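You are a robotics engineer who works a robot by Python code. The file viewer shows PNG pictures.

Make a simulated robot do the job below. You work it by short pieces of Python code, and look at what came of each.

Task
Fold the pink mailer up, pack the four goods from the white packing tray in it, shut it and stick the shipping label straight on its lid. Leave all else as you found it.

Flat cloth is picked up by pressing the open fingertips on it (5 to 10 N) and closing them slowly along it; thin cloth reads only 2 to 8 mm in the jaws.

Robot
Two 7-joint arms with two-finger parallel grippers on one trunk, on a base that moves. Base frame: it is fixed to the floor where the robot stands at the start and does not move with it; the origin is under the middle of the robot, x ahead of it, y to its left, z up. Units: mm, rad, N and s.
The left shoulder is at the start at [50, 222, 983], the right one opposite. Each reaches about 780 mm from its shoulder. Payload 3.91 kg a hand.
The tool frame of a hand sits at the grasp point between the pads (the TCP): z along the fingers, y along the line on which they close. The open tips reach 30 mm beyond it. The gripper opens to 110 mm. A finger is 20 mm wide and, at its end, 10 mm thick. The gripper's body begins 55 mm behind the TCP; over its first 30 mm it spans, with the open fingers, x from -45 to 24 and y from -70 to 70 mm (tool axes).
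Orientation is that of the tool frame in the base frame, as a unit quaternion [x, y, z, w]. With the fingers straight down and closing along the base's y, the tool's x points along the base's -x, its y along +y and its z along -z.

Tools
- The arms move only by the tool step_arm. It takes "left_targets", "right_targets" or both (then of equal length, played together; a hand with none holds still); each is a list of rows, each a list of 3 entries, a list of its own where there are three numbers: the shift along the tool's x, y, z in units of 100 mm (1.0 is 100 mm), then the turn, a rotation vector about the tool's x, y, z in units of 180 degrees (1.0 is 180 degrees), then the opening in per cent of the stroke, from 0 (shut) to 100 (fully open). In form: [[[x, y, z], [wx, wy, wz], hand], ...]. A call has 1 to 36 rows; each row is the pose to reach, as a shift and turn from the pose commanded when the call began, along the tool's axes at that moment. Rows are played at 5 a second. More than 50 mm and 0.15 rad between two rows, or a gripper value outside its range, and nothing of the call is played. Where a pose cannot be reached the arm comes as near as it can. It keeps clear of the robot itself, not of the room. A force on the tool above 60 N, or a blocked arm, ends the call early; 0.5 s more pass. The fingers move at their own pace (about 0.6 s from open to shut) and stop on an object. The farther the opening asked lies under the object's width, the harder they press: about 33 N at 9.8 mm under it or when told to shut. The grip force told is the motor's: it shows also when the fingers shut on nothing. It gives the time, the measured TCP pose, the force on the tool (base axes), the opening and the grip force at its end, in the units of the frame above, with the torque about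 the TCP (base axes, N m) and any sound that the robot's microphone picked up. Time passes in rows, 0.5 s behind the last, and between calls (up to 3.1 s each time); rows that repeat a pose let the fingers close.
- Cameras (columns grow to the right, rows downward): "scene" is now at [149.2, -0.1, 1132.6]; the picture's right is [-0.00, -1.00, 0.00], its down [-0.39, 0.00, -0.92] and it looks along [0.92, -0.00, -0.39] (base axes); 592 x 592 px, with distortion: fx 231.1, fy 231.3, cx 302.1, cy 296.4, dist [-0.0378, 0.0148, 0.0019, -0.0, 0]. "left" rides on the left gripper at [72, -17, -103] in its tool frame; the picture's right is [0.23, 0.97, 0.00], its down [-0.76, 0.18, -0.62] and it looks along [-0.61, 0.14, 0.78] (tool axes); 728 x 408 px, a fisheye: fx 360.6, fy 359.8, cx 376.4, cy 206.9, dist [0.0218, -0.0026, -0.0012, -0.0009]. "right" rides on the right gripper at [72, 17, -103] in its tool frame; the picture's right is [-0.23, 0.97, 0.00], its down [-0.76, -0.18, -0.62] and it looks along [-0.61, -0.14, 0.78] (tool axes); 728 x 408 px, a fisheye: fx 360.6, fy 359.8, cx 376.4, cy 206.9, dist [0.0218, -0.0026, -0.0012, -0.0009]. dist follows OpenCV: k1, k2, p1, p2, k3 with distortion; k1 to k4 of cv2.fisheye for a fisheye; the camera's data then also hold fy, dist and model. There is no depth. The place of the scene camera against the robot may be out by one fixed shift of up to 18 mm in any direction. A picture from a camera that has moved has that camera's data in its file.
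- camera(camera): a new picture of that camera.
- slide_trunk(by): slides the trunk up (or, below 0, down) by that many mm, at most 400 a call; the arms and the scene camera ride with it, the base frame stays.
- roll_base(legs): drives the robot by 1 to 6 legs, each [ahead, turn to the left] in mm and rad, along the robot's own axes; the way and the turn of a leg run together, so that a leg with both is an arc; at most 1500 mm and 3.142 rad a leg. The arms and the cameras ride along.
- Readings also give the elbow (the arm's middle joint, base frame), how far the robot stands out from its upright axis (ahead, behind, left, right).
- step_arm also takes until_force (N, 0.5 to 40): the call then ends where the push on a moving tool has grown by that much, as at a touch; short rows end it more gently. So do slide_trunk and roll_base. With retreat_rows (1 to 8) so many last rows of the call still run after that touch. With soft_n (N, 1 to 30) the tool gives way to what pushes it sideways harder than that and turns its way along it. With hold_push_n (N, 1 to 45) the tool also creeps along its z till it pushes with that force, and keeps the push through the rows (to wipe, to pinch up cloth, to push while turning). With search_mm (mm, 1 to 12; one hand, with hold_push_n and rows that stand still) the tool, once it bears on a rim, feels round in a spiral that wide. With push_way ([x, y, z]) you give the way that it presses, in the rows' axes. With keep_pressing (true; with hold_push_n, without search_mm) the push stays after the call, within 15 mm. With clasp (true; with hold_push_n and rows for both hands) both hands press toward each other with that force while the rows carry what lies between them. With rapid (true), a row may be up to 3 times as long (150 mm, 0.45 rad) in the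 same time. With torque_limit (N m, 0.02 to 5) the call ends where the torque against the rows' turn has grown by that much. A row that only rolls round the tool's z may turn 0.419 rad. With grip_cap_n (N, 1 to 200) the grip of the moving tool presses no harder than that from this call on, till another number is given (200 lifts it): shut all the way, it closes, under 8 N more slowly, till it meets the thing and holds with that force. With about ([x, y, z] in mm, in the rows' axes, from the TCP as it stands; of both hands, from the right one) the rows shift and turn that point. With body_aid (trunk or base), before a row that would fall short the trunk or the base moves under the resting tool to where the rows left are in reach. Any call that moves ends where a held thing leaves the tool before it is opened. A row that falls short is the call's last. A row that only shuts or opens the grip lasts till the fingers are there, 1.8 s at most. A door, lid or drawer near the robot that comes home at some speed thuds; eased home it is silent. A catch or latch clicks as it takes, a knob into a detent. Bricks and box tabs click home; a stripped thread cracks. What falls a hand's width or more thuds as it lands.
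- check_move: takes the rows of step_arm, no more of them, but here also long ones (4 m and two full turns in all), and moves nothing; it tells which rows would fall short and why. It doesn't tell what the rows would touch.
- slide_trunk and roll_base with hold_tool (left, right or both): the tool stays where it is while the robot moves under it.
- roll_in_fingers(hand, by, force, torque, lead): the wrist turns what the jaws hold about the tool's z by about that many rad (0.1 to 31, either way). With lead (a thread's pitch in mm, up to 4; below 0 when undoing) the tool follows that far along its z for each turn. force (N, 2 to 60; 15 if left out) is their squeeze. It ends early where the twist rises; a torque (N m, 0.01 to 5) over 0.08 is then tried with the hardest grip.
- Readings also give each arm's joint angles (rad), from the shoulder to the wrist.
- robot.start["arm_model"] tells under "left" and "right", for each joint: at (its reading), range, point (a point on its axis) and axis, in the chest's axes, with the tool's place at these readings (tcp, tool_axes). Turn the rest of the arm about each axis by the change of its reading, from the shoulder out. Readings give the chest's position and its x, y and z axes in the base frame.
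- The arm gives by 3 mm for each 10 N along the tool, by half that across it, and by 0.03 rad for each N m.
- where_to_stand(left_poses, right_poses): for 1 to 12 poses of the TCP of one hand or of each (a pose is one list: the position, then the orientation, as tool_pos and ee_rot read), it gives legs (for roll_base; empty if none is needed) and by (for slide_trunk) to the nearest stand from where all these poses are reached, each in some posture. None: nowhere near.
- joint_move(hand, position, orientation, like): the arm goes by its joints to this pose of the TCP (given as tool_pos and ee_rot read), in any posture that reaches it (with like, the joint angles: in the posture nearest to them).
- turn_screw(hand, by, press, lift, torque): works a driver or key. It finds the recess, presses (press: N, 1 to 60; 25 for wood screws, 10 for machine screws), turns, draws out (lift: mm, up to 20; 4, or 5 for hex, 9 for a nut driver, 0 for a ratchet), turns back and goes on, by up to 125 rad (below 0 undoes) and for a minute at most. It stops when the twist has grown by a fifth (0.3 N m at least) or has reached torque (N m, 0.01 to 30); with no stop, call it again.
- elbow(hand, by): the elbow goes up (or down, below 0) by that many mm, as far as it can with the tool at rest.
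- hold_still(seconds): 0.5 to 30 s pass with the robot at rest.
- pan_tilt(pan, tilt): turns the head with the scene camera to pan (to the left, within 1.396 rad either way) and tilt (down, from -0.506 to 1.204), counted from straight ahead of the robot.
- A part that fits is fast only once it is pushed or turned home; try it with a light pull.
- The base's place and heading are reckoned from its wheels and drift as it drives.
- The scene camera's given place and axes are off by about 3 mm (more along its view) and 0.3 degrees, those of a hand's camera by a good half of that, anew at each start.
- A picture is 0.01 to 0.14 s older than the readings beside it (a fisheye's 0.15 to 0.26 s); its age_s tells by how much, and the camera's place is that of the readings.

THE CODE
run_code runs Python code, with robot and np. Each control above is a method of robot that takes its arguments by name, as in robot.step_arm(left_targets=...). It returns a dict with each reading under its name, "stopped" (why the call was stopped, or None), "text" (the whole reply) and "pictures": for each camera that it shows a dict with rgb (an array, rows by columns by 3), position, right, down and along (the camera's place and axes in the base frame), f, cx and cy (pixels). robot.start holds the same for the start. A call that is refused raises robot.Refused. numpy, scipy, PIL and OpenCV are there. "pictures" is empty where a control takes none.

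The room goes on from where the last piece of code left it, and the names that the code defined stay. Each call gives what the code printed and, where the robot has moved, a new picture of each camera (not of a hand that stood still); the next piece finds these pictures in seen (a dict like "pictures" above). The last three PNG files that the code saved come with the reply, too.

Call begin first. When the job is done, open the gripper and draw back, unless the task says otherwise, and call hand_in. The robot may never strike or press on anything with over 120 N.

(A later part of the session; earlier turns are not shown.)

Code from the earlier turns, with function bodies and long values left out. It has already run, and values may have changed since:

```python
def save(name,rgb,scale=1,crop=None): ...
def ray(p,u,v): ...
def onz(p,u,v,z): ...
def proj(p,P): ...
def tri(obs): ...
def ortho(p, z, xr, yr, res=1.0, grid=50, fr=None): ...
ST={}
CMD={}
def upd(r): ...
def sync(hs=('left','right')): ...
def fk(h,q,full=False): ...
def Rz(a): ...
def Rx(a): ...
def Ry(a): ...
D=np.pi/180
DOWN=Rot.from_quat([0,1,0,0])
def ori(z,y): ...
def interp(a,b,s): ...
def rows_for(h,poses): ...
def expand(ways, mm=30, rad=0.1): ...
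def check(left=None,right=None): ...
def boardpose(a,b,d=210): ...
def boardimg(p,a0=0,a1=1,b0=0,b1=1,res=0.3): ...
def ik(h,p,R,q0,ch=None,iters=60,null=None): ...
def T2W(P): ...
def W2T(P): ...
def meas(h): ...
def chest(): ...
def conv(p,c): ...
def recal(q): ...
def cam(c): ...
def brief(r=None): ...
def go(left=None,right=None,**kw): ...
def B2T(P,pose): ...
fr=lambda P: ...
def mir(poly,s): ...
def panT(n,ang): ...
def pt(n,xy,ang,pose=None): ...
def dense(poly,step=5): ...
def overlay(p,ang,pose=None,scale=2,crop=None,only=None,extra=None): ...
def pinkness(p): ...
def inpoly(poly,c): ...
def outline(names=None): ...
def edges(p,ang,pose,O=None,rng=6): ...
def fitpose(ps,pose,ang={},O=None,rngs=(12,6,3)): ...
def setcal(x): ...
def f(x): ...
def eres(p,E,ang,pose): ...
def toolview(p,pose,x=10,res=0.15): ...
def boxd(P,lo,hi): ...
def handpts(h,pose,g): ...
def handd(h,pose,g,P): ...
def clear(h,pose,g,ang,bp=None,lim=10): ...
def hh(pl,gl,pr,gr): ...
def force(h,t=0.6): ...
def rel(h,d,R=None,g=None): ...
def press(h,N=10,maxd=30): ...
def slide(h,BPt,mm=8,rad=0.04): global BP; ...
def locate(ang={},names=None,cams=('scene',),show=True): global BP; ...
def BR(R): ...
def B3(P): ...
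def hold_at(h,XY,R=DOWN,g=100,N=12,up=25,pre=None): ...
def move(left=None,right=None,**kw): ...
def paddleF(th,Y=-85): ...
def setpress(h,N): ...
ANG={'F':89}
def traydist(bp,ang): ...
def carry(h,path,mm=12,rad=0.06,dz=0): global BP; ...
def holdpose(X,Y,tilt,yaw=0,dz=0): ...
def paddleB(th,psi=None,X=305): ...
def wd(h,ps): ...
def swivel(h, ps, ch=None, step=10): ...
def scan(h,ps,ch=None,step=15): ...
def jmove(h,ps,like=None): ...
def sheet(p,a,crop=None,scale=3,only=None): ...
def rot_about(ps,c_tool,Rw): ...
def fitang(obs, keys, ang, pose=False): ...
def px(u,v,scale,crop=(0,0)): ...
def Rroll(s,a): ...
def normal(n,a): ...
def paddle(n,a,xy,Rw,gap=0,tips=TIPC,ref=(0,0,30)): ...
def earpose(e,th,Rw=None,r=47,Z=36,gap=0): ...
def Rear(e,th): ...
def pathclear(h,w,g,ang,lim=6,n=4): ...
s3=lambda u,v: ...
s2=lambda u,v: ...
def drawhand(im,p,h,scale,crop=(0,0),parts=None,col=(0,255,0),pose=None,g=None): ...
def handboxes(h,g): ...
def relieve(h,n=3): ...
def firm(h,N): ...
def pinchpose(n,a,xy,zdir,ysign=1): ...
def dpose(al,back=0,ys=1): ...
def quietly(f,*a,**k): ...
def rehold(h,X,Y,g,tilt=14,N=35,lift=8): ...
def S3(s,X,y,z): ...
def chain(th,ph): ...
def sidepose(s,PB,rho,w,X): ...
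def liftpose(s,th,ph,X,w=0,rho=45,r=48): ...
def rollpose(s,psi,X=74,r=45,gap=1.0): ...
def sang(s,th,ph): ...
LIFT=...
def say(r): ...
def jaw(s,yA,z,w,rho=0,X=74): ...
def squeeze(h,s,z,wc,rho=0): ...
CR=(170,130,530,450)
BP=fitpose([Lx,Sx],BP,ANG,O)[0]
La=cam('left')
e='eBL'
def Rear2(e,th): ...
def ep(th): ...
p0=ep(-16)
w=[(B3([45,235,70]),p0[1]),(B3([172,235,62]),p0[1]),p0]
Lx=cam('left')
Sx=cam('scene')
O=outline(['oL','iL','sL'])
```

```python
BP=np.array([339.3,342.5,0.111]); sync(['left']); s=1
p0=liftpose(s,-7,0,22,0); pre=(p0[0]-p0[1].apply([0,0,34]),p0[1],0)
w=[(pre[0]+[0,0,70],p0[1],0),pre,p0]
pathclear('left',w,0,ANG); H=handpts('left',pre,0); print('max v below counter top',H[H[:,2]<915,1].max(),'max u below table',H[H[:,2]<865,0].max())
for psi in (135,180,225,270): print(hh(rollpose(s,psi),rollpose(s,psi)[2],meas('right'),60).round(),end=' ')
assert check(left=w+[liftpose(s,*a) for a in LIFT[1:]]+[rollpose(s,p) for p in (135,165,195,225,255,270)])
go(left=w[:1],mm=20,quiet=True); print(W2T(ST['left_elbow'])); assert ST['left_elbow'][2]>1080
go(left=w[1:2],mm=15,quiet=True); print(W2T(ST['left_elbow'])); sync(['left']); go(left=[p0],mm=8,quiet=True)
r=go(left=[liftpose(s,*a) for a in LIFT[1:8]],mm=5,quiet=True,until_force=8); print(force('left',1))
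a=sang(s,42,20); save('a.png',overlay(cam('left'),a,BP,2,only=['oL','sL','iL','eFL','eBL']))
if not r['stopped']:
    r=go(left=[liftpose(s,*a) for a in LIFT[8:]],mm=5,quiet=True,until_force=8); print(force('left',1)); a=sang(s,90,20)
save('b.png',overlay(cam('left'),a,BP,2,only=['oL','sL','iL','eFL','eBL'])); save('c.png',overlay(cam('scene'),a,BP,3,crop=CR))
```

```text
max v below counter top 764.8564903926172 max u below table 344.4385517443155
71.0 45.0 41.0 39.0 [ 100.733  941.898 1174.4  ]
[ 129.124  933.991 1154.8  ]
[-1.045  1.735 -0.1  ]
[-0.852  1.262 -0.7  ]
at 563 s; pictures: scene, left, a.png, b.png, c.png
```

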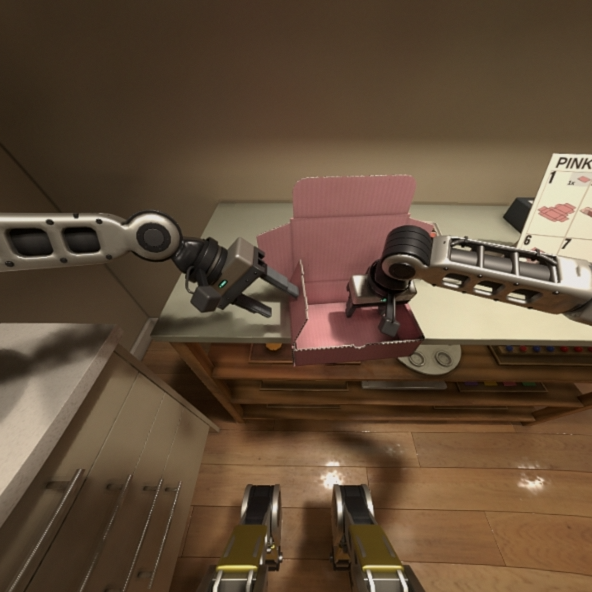

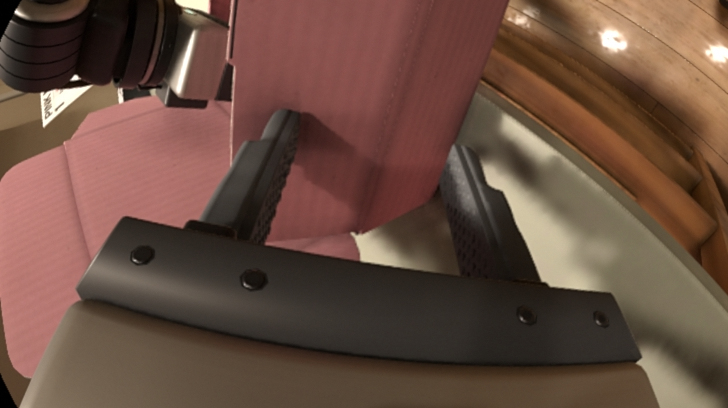

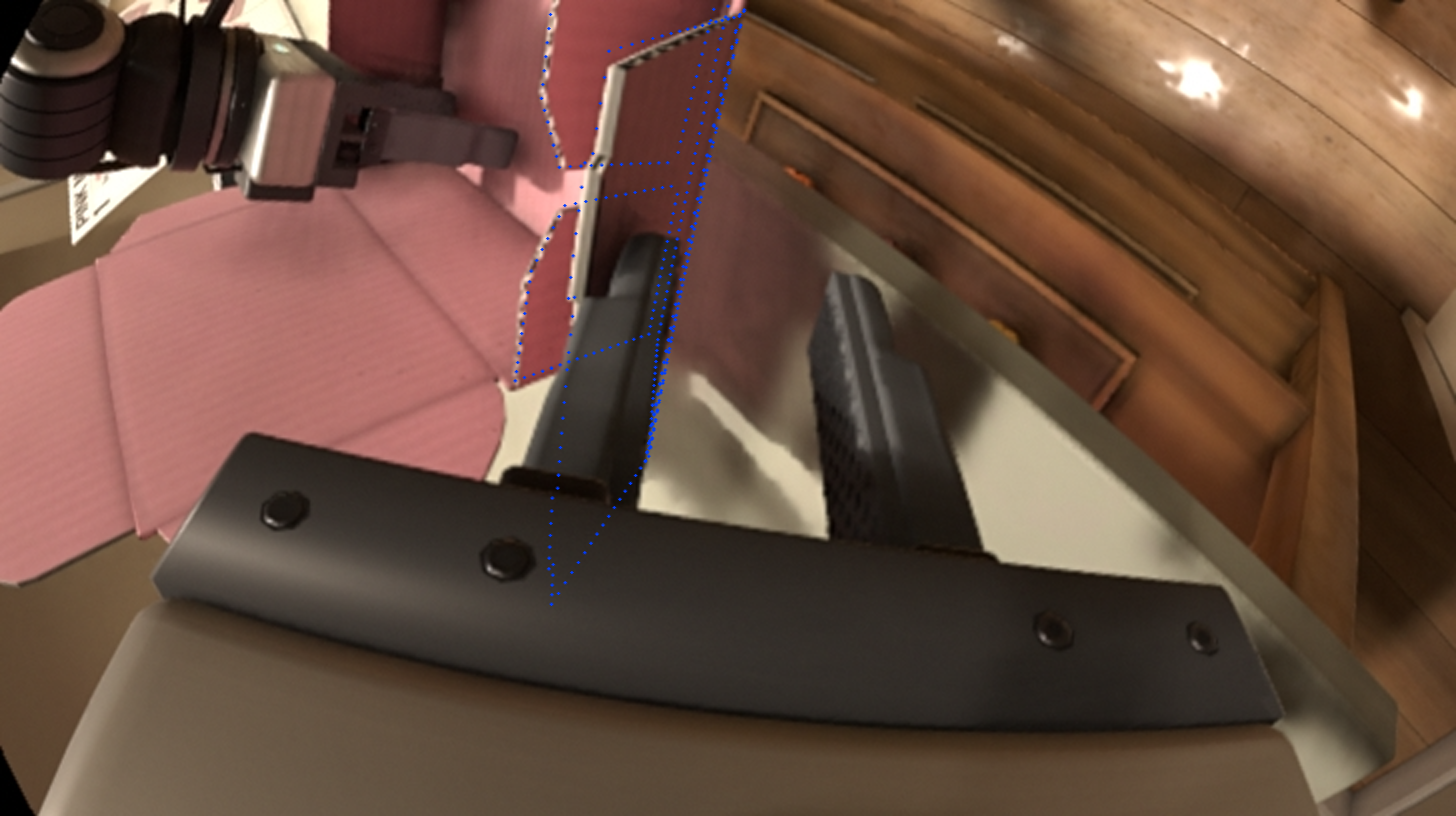

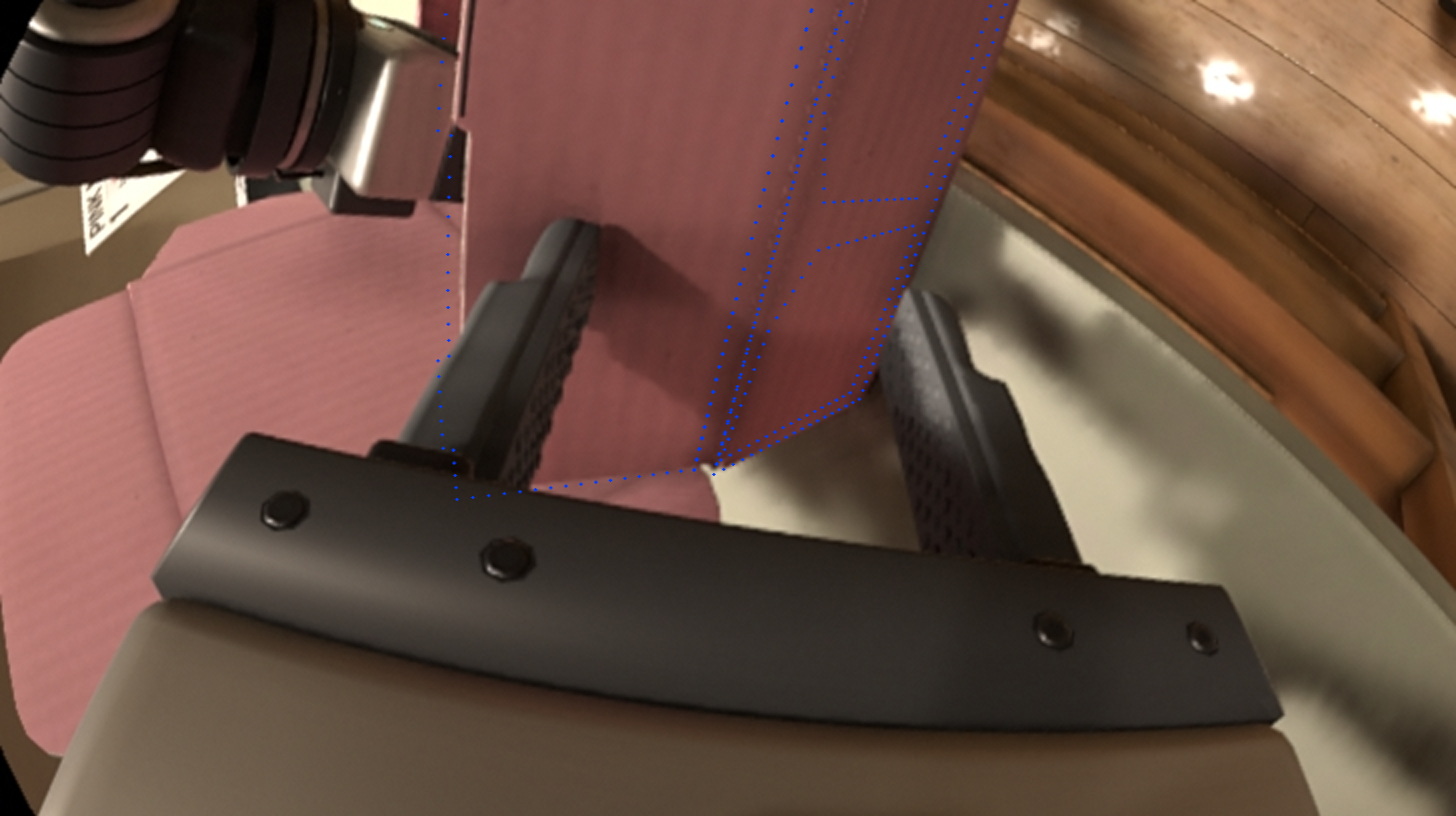

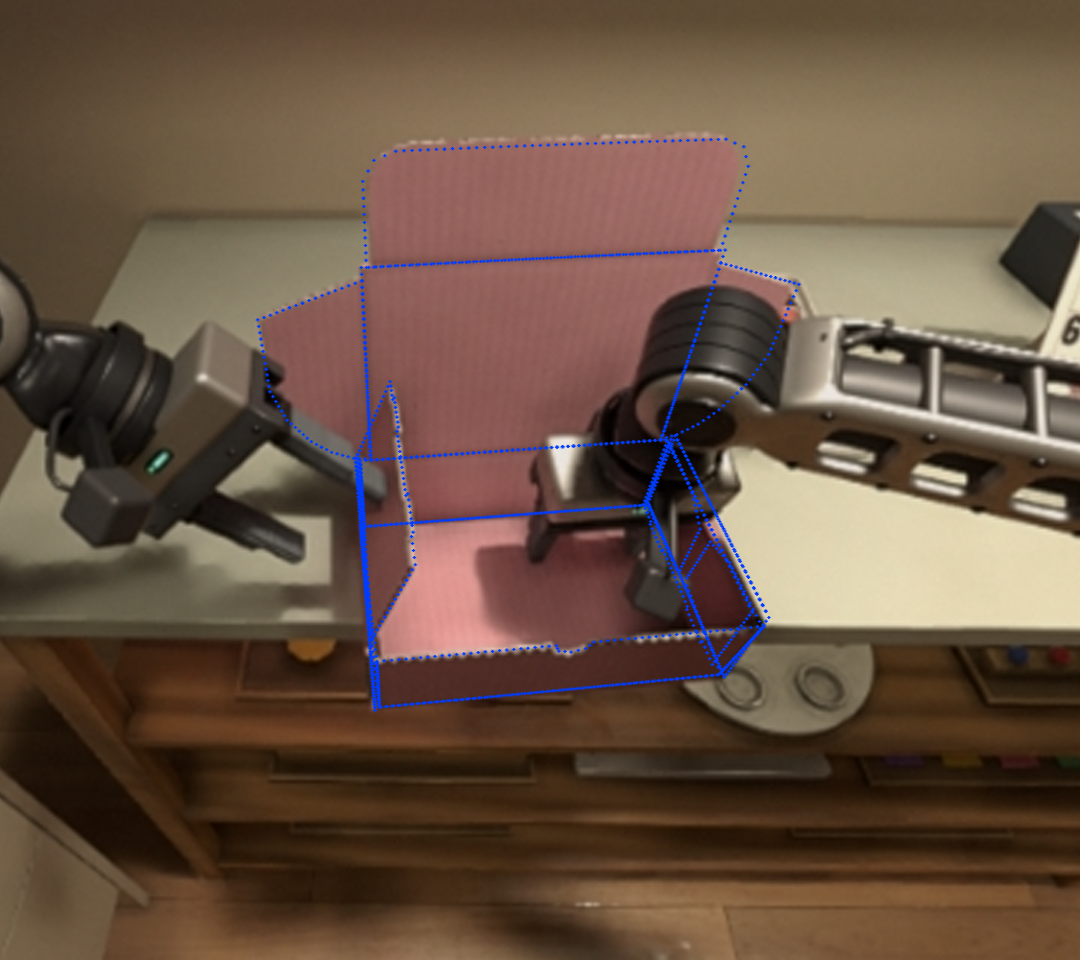

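```python
print(force('right',0.5), force('left',0.5))
r=go(left=[rollpose(1,p) for p in (120,135,150,165)],mm=4,rad=0.05,until_force=9)
brief(r)
p=cam('scene'); save('a.png',overlay(p,sang(1,90,75),scale=3,crop=(120,130,530,470)))
```

```text
[-1.388 -1.793 34.9  ] [0.134 1.96  0.   ]
t=567.2 stopped=None
  l p=[402.3, 461.0, 961.6] F=[0.5, 0.8, 2.7] T=[-0.02, -0.04, 0.0] w=60.5 gf=0.1 q=[1.68, 0.66, -1.92, 1.94, 1.72, -0.7, 1.26]
  r p=[446.3, 303.1, 893.0] F=[-2.1, -1.8, 34.4] T=[-0.2, 0.09, -0.01] w=65.7 gf=0.0 q=[1.16, 0.69, -1.44, 1.9, 0.99, -1.42, 1.11]
t=567.2 stopped=None
  l p=[402.3, 461.0, 961.6] F=[0.5, 0.8, 2.7] T=[-0.02, -0.04, 0.0] w=60.5 gf=0.1 q=[1.68, 0.66, -1.92, 1.94, 1.72, -0.7, 1.26]
  r p=[446.3, 303.1, 893.0] F=[-2.1, -1.8, 34.4] T=[-0.2, 0.09, -0.01] w=65.7 gf=0.0 q=[1.16, 0.69, -1.44, 1.9, 0.99, -1.42, 1.11]
at 567 s; pictures: scene, left, a.png
```

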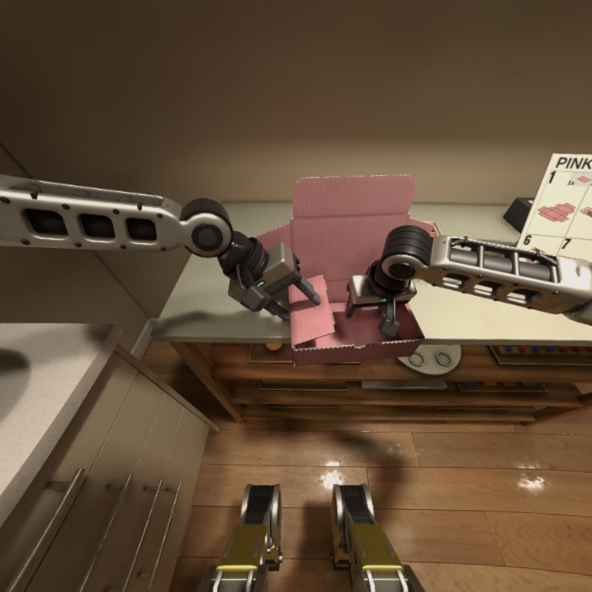

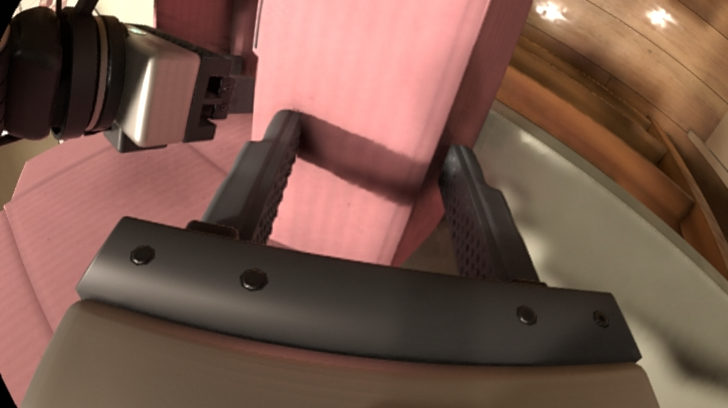

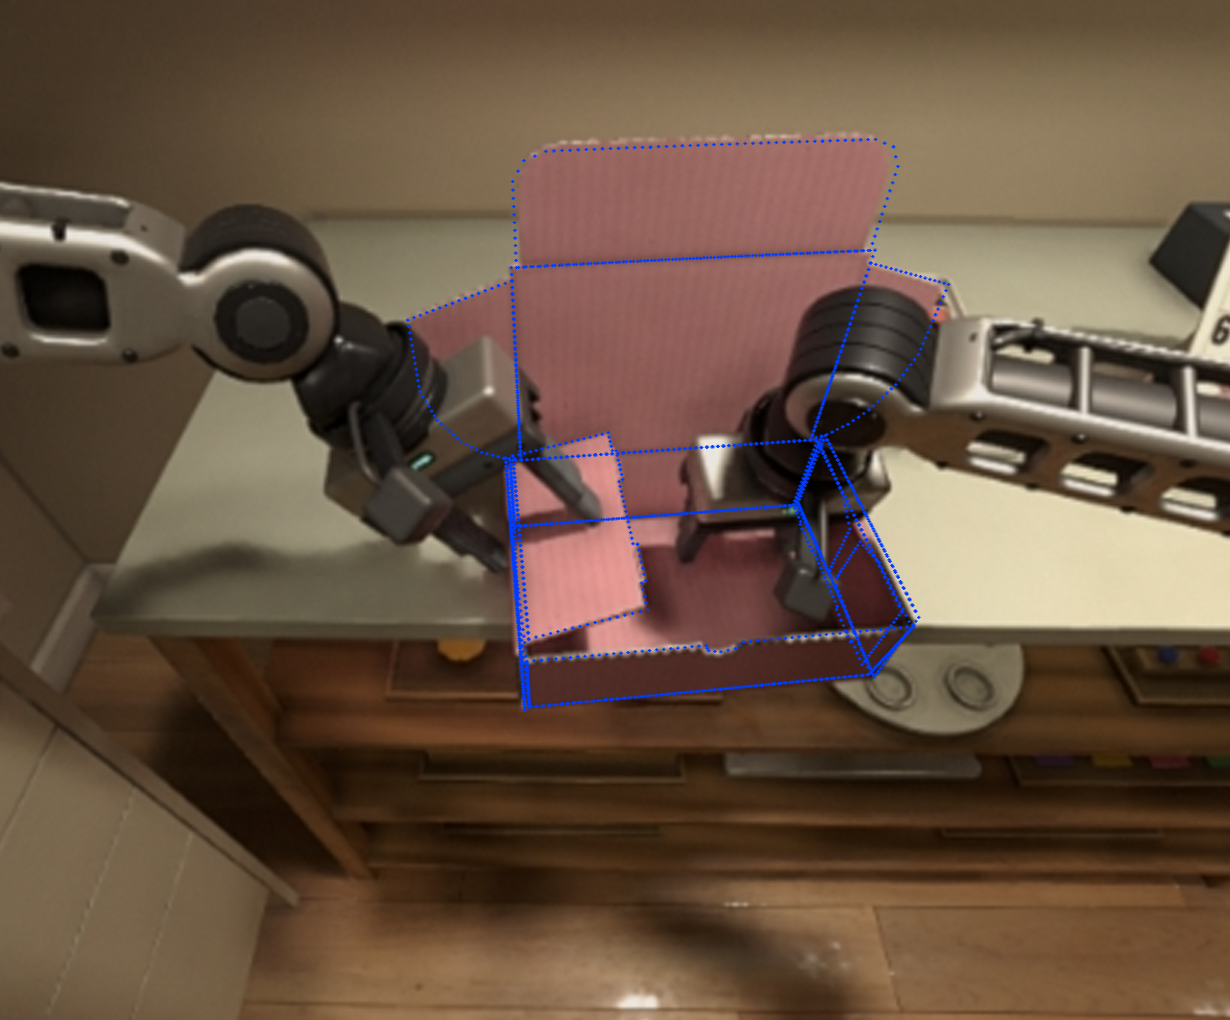

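```python
for ps in (175,195,215,245):
    q=rollpose(1,ps,gap=0.5); print(ps,q[0].round(1),q[2])
```

```text
175 [401.1 456.  957.3] 53.3326510404048
195 [401.5 452.1 947.1] 49.93336982463366
215 [401.6 451.8 936.2] 43.22105634269621
245 [401.1 456.3 923.6] 26.907984816928156
at 567 s; pictures: none, as the robot has not moved
```

```python
ds=[hh(rollpose(1,ps,gap=0.5)[:2],rollpose(1,ps,gap=0.5)[2]*1.1,meas('right'),66) for ps in (175,195,215,245)]
print(np.round(ds))
assert min(ds)>5
r=go(left=[rollpose(1,p,gap=0.5) for p in (175,185,195,205,215,225,235,245)],mm=4,rad=0.05,until_force=12)
print(say(r))
```

```text
[44. 44. 44. 40.]
t=571.0 stopped=None
  l p=[402.1, 458.6, 925.8] F=[-1.7, 0.9, 4.7] T=[-0.0, 0.02, -0.02] w=28.5 gf=3.0 q=[1.78, 0.32, -2.05, 1.77, 1.73, -1.03, 1.45]
  r p=[446.3, 303.1, 893.0] F=[-1.4, -1.8, 34.0] T=[-0.17, 0.06, -0.01] w=65.7 gf=0.0 q=[1.16, 0.69, -1.43, 1.9, 1.0, -1.43, 1.11]
[]
at 571 s; pictures: scene, left
```

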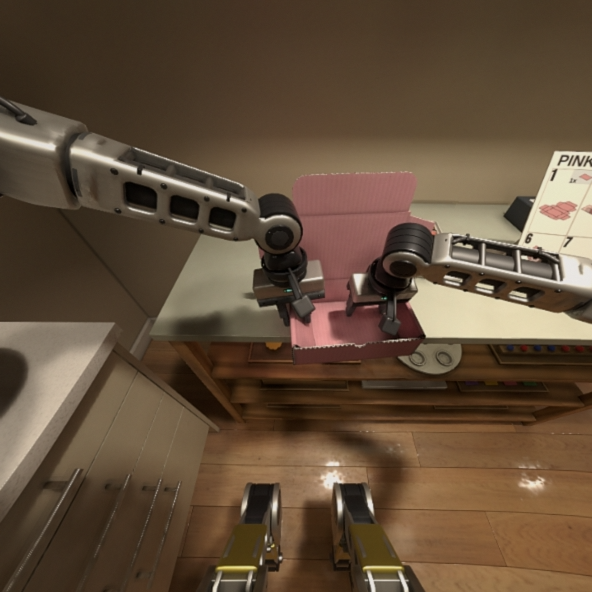

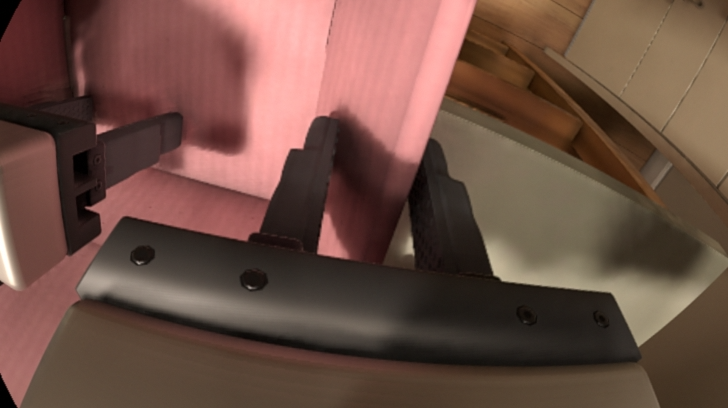

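```python
s=1
r=go(left=[jaw(1,-1.8,23,28)],mm=3,quiet=True); print(say(r),force('left',0.5),ST['left_grip_width'],ST['left_gripper_force'])
for z,w in ((23,26),(25,22),(26,18),(27,14)):
    r=go(left=[jaw(s,-1.3,z,w)]*2,mm=3,quiet=True); a=say(r); F=force('left',0.5)
    print(z,w,a,F,ST['left_grip_width'],ST['left_gripper_force'],W2T(ST['left_wrist_torque']).round(2),say(ST))
    if ST['left_gripper_force']>20 or np.linalg.norm(F)>20: break
```

```text
[] [-1.059  2.343  3.6  ] 28.4 1.9
23 26 [] [-1.097  2.539  3.2  ] 26.3 2.2 [-0.03 -0.01 -0.02] []
25 22 [] [ 2.493  0.273 -2.2  ] 24.8 8.0 [-0.25 -0.02 -0.11] []
26 18 [] [ 1.55  -2.249 -3.1  ] 22.3 13.7 [-0.41 -0.17 -0.18] []
27 14 [] [ 1.471 -2.366 -2.9  ] 19.6 17.1 [-0.57 -0.1  -0.13] []
at 577 s; pictures: scene, left
```

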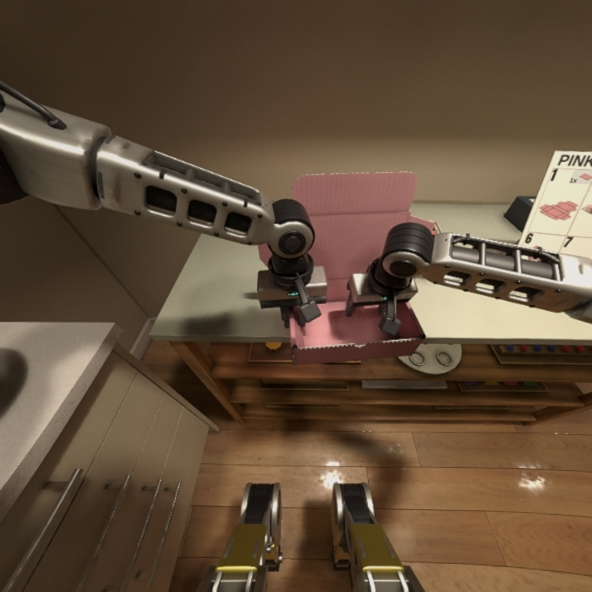

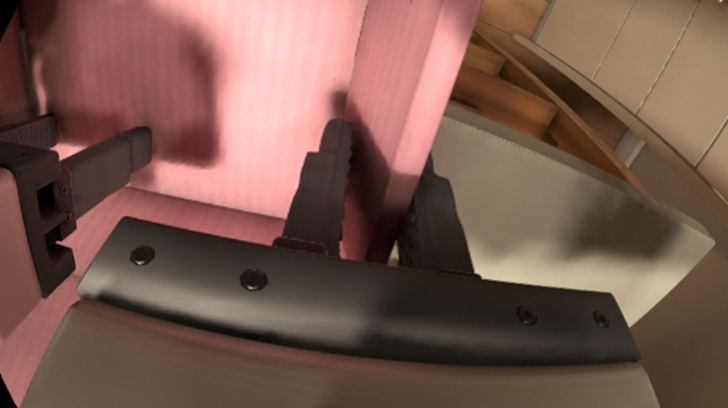

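```python
for z,wc in ((27.5,10.5),(28,7),(28,3)):
    c=squeeze('left',1,z,wc)
    if c: break
```

```text
! left off cmd by [ 1.8  2.6 -1.1] mm 0.004 rad
z 27.5 wc 10.5 [] [ 1.004  2.737 -2.3  ] w 16.5 gf 19.1 [-0.355 -0.221 -0.04 ] []
z 28 wc 7 [] [1.376 5.048 0.1  ] w 11.5 gf 14.2 [-0.168  0.029 -0.09 ] []
  ! left off cmd by [ 1.   3.1 -1.3] mm 0.003 rad
z 28 wc 3 [] [ 1.837  1.573 -2.7  ] w 8.8 gf 18.5 [-0.023  0.067 -0.11 ] []
at 581 s; pictures: scene, left
```

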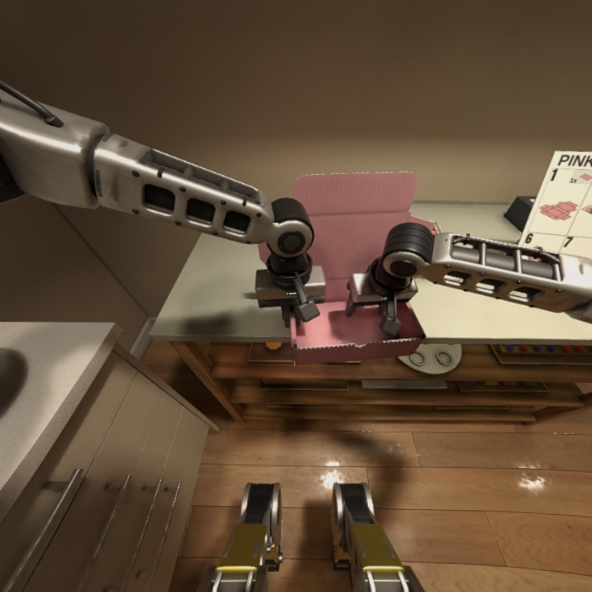

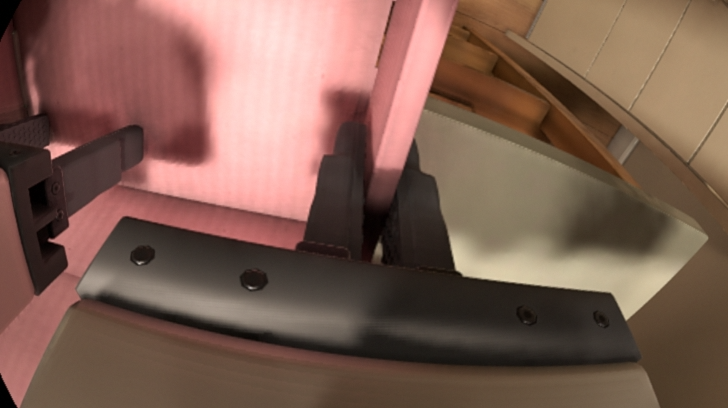

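```python
for z in (25,23,21,19,17):
    ps=jaw(1,-1.3,z,7.3)
    r=go(left=[(ps[0],ps[1],4/1.1)]*2,mm=3,quiet=True); a=say(r); F=force('left',0.5)
    print(z,a,F,ST['left_grip_width'],ST['left_gripper_force'],W2T(ST['left_wrist_torque']).round(2),say(ST))
    if any('click' in l for l in a+say(ST)) or F[2]>22: break
```

```text
25 [] [1.304 1.166 4.3  ] 8.8 18.7 [ 0.05  0.08 -0.03] []
23 [] [0.28  0.664 7.8  ] 8.8 19.1 [ 0.    0.14 -0.13] []
21 [] [ 0.425  1.507 11.8  ] 8.8 18.6 [ 0.06  0.14 -0.12] []
19 [] [-0.171  3.022 17.   ] 8.9 19.3 [ 0.13  0.2  -0.12] []
17 ['heard: click, click'] [ 0.026  3.059 20.   ] 8.8 19.5 [ 0.12  0.2  -0.07] []
at 587 s; pictures: scene
```

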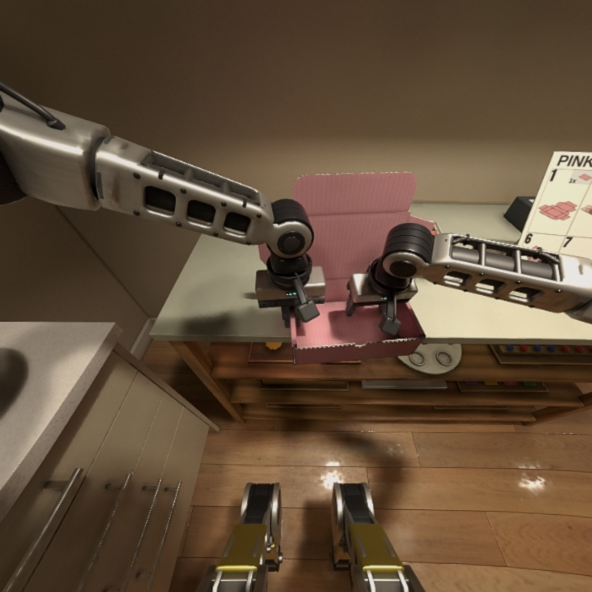

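```python
ps=jaw(1,-1.3,24,7.3)
r=go(left=[(ps[0],ps[1],4/1.1)]*2,mm=3,quiet=True); print(say(r),force('left',0.5))
r=go(left=[(ps[0],ps[1],35/1.1)]*4,mm=3,quiet=True); print(say(r),force('left',0.5),say(ST))
r=go(left=[(ps[0]+[0,0,70],ps[1],35/1.1)],mm=10,quiet=True); print(say(r))
ANG.update(oL=90,sL=90,iL=90,eFL=90,eBL=90,F=90,B=90)
p=cam('left'); save('a.png',overlay(p,ANG,scale=2))
```

```text
[] [-0.909  1.557  3.6  ]
[] [-0.646  0.182  0.1  ] []
[]
at 592 s; pictures: scene, left, a.png
```

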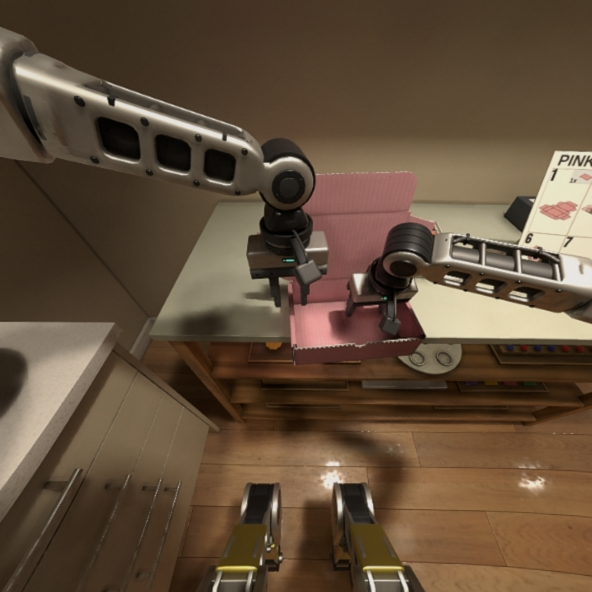

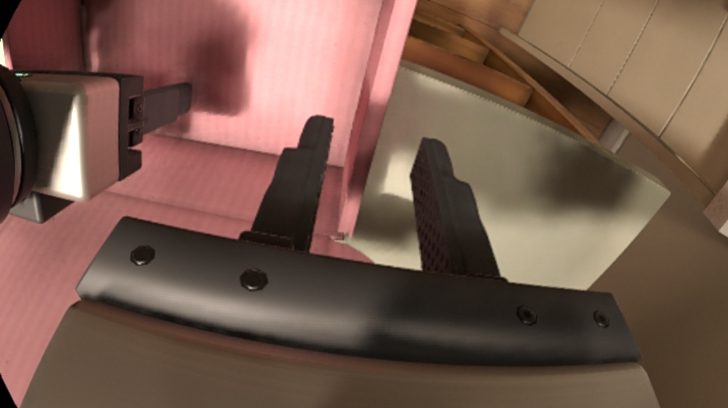

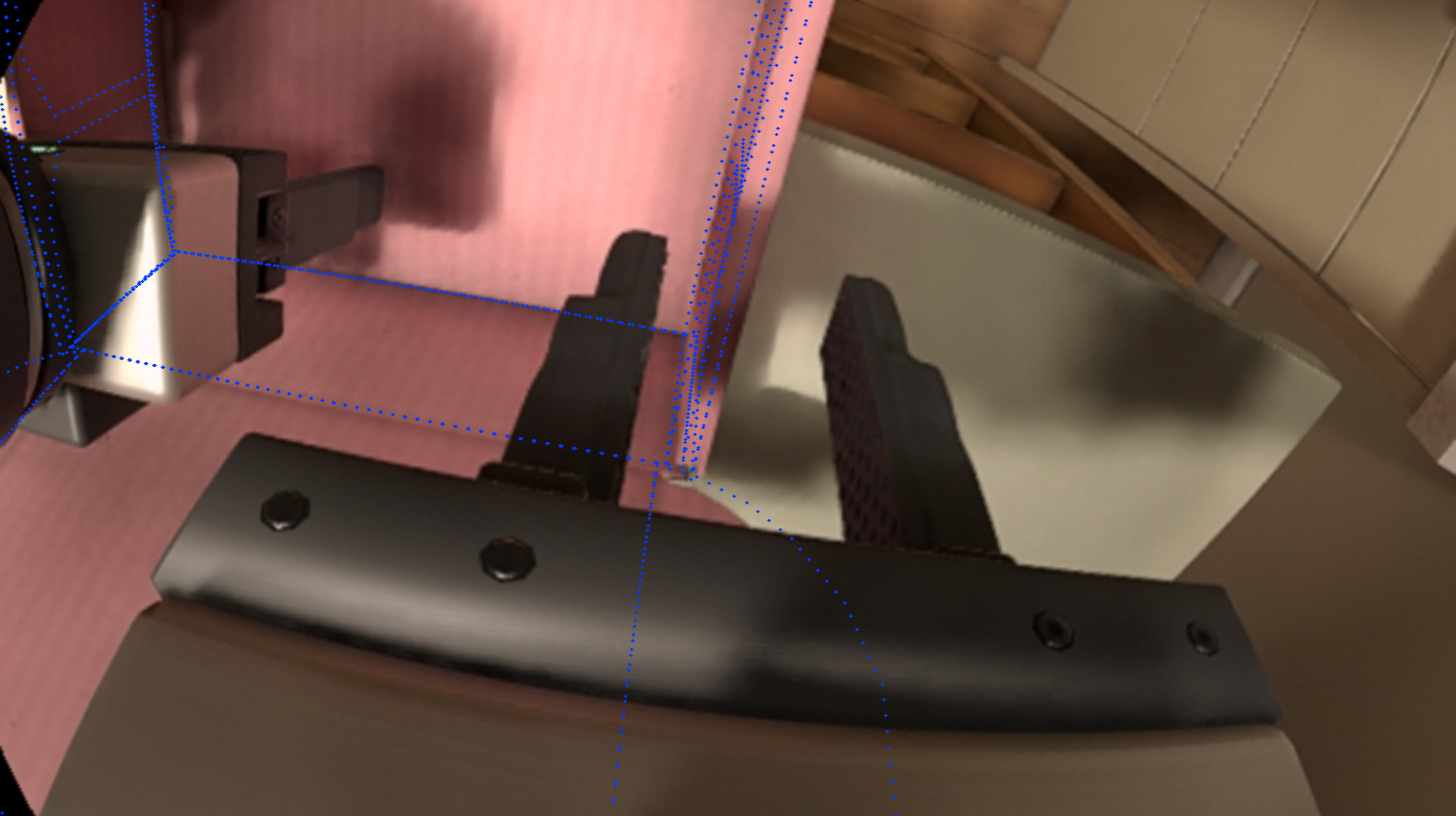

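```python
ps=jaw(1,-1.3,34,8.5)
go(left=[(ps[0],ps[1],35/1.1)],mm=10,quiet=True); print(force('left',0.5))
go(right=[(meas('right')[0]+[0,0,8],CMD['right'][1])],mm=5,quiet=True); sync(['right'])
go(right=[(CMD['right'][0]+[-15,0,100],CMD['right'][1]),(CMD['right'][0]+[-70,-200,160],CMD['right'][1])],mm=20)
```

```text
[0.454 0.29  0.1  ]
t=599.4 stopped=None
  l p=[403.7, 463.6, 923.3] F=[-0.3, -0.4, -0.8] T=[0.02, -0.01, 0.01] w=34.8 gf=0.1 q=[1.81, 0.26, -2.07, 1.74, 1.75, -1.11, 1.47]
  r p=[376.7, 102.0, 1061.4] F=[0.3, -0.1, 0.4] T=[-0.03, 0.03, -0.02] w=65.8 gf=0.0 q=[1.38, 1.44, -1.12, 2.19, 1.56, -1.6, 0.64]
at 599 s; pictures: scene, right, left
```

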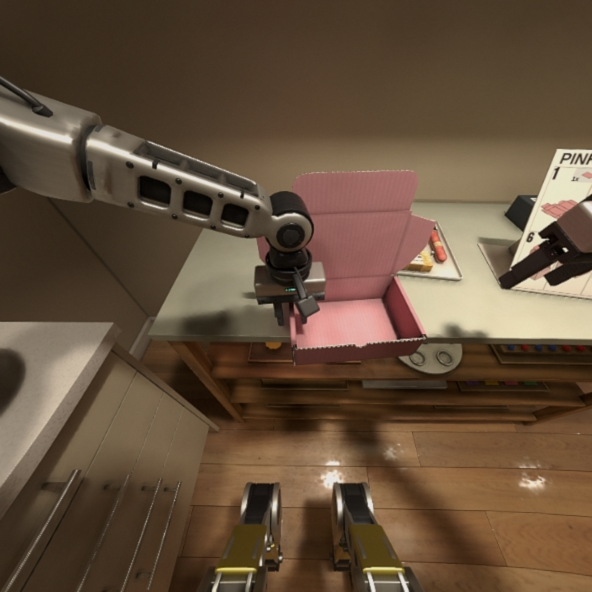

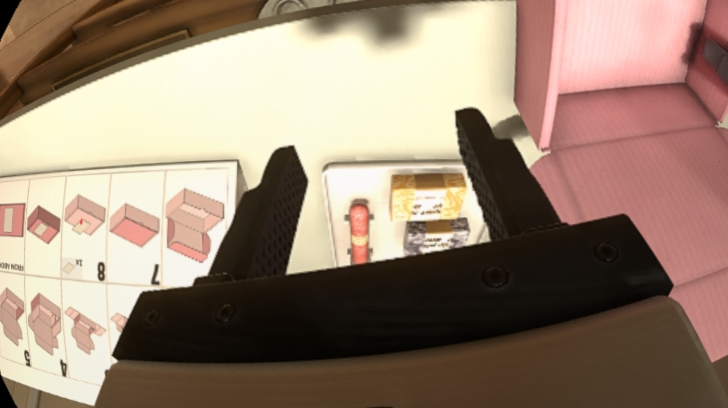

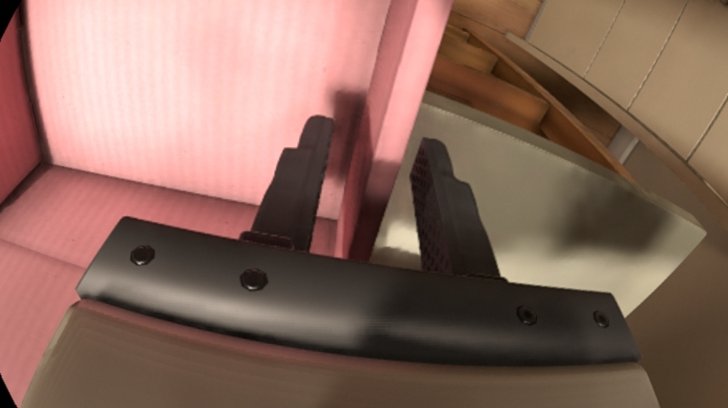

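```python
r=go(left=[(ps[0],ps[1],5.5/1.1)]*5,quiet=True); print(force('left',0.5),ST['left_grip_width'],ST['left_gripper_force'],say(r))
carry('left',[(360,440,0.05),(420,450,0.0)],dz=0.5)
print(say(ST))
```

```text
[0.257 0.253 0.3  ] 9.2 11.3 ['heard: click, click']
tray clearance, max u, max v near counter [ 82. 570. 557.]
t=605.5 stopped=None
  l p=[495.1, 563.8, 925.2] F=[0.0, -0.2, 0.1] T=[0.12, 0.03, 0.04] w=9.2 gf=10.7 q=[1.75, 0.44, -2.08, 1.46, 1.81, -1.18, 0.91]
  r p=[377.0, 102.3, 1061.1] F=[0.4, 0.3, 0.6] T=[0.02, 0.01, 0.01] w=65.8 gf=0.1 q=[1.37, 1.43, -1.12, 2.19, 1.55, -1.6, 0.65]
[]
at 605 s; pictures: scene, left
```

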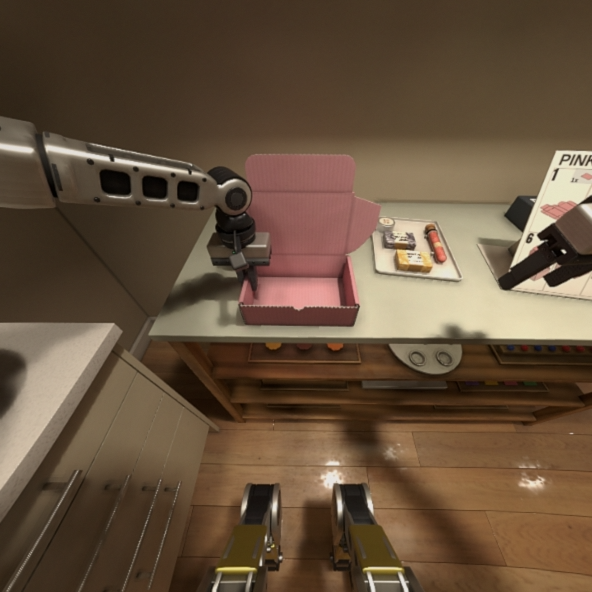

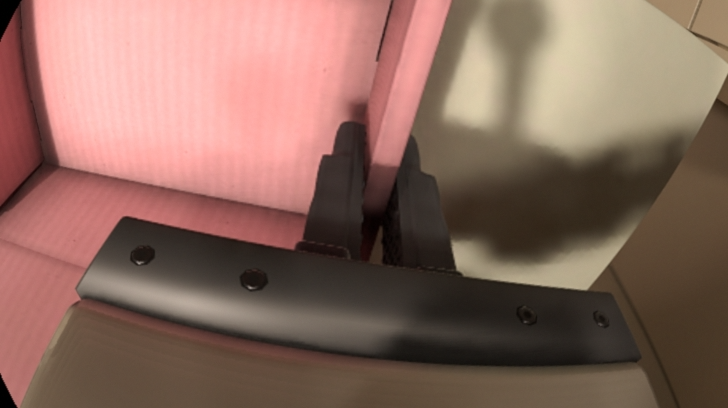

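```python
p0,R0=CMD['left']
for w in (8,10,12,16,35):
    r=go(left=[(p0,R0,w/1.1)]*3,quiet=True); print(w,say(r),force('left',0.5),ST['left_grip_width'],ST['left_gripper_force'],say(ST))
go(left=[(p0+[0,0,70],R0,35/1.1)],mm=15,quiet=True)
pl=cam('left'); save('b.png',pl['rgb'],3,crop=(250,0,500,260))
locate(ANG,None,show=False)
p=cam('scene'); save('a.png',overlay(p,ANG,scale=4,crop=(200,140,480,340)))
save('c.png',p['rgb'],8,crop=(230,245,370,335))
```

```text
8 [] [1.099 0.108 0.6  ] 9.2 10.9 []
10 [] [ 0.449 -0.22   0.5  ] 10.3 0.0 []
12 [] [ 0.173 -0.374  0.   ] 11.6 0.1 []
16 [] [ 0.43  -0.121  0.   ] 15.8 0.1 []
35 [] [ 0.173 -0.374  0.1  ] 34.6 0.1 []
pose (array([421.541, 448.03 ,   0.017]), 104, 1.7227165705605614)
at 614 s; pictures: scene, left, b.png, a.png, c.png
```

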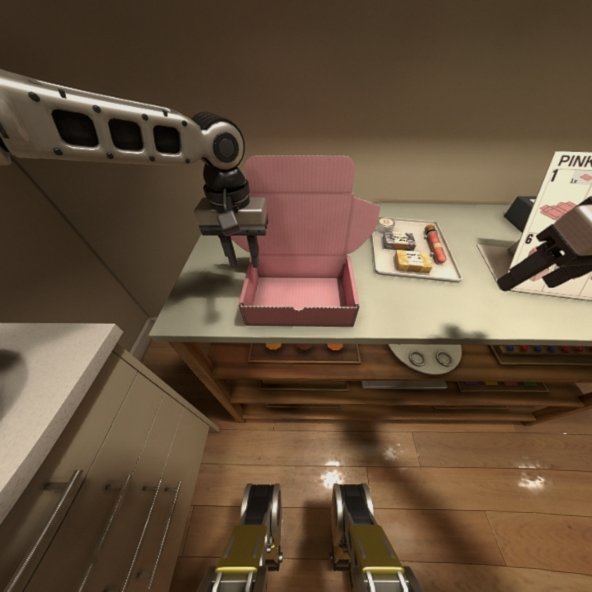

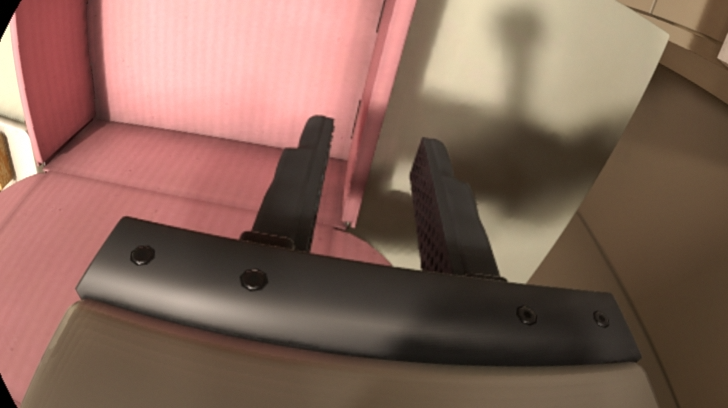

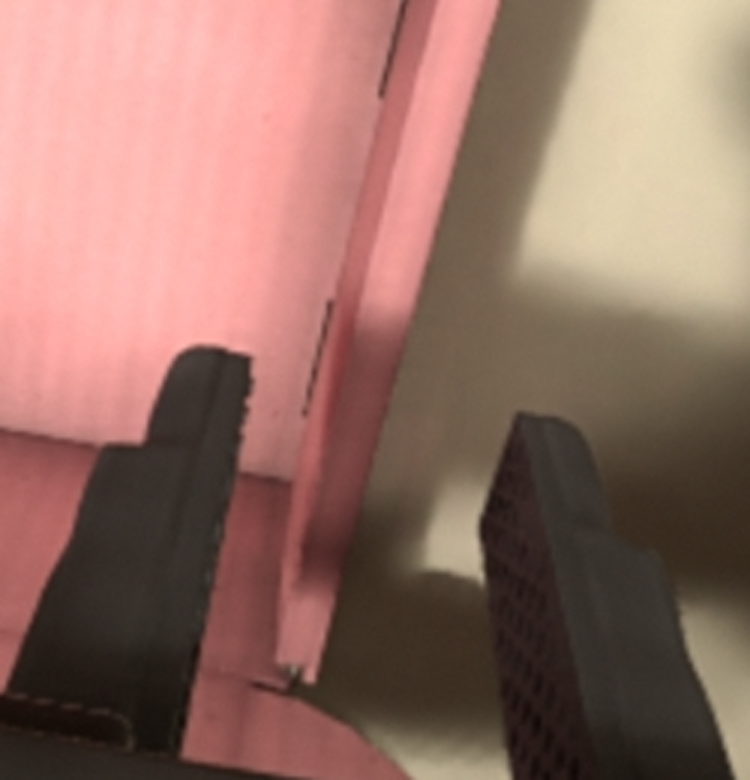

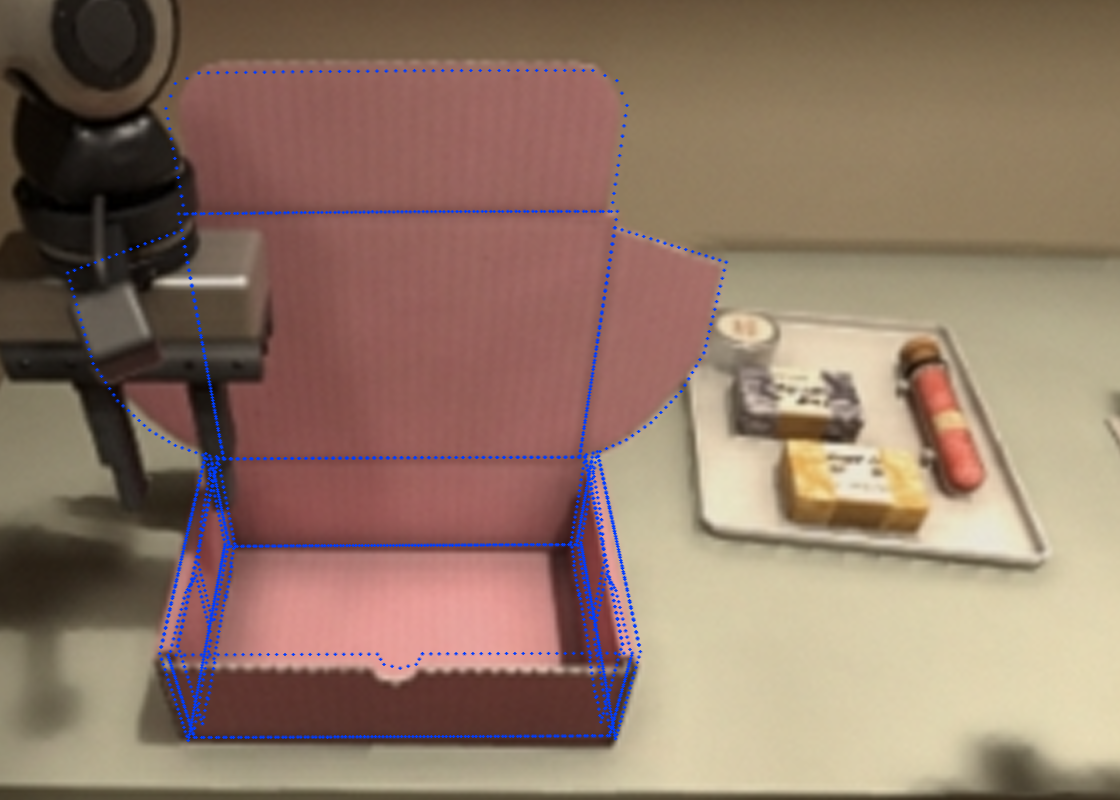

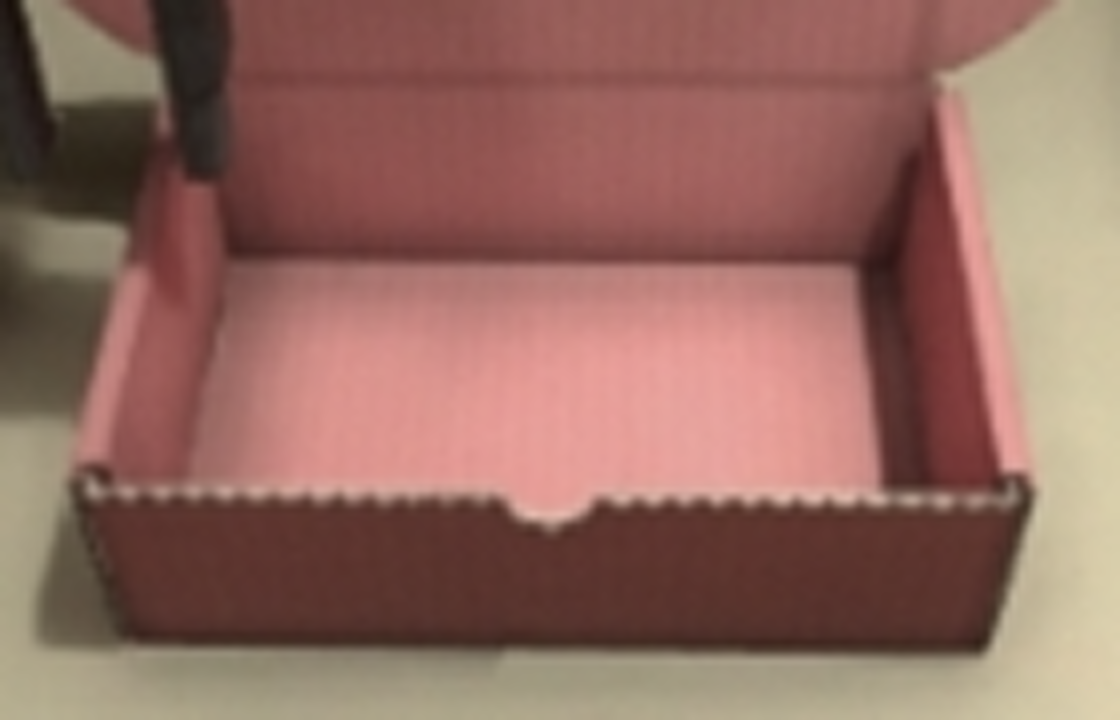

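```python
ANG.update(F=86,B=89,lid=0)
print([l for l in ST['text'].split('\n') if l.startswith(('stands','chest','robot x','trunk'))])
sync(['left','right'])
go(left=[(np.array([400,620,1040.]),CMD['left'][1]),(np.array([330,660,1060.]),CMD['left'][1])],right=[(np.array([350,130,1060.]),Ry(-15*D)*DOWN,100)],mm=25,quiet=True)
r=upd(robot.roll_base(legs=[[130,0]])); sync(['left','right']); brief(r)
print([l for l in ST['text'].split('\n') if l.startswith(('stands','chest','robot x','trunk'))])
locate(ANG,None,show=False)
go(right=[(np.array([660,120,1000.]),Ry(-15*D)*DOWN,100)],mm=25)
V1=cam('right'); S1=cam('scene')
save('a.png',V1['rgb'],2)
```

```text
['trunk travel left (down, up): [-423.0, 59.0]', 'robot x, y, heading: [78.2, 420.5, -0.175]', 'stands out: [548.0, 293.0, 411.0, 579.0]', 'chest position: [80.1, 420.1, 1183.2]', 'chest axes: [[0.9852, -0.1715, 0.0001], [0.1715, 0.9852, 0.0], [-0.0001, 0.0, 1.0]]']
Traceback (most recent call last):
  File "code89", line 4, in <module>
    go(left=[(np.array([400,620,1040.]),CMD['left'][1]),(np.array([330,660,1060.]),CMD['left'][1])],right=[(np.array([350,130,1060.]),Ry(-15*D)*DOWN,100)],mm=25,quiet=True)
    ~~^^^^^^^^^^^^^^^^^^^^^^^^^^^^^^^^^^^^^^^^^^^^^^^^^^^^^^^^^^^^^^^^^^^^^^^^^^^^^^^^^^^^^^^^^^^^^^^^^^^^^^^^^^^^^^^^^^^^^^^^^^^^^^^^^^^^^^^^^^^^^^^^^^^^^^^^^^^^^^^^^^^^^^
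  File "code15", line 29, in go
    if not check(left=left,right=right): raise RuntimeError('not in reach')
           ~~~~~^^^^^^^^^^^^^^^^^^^^^^^
  File "code9", line 6, in check
    r=robot.check_move(**a); ok='every row is in reach' in r['text']
Refused: give rows for one hand, or as many for the one as for the other
at 614 s; pictures: none, as the robot has not moved
```

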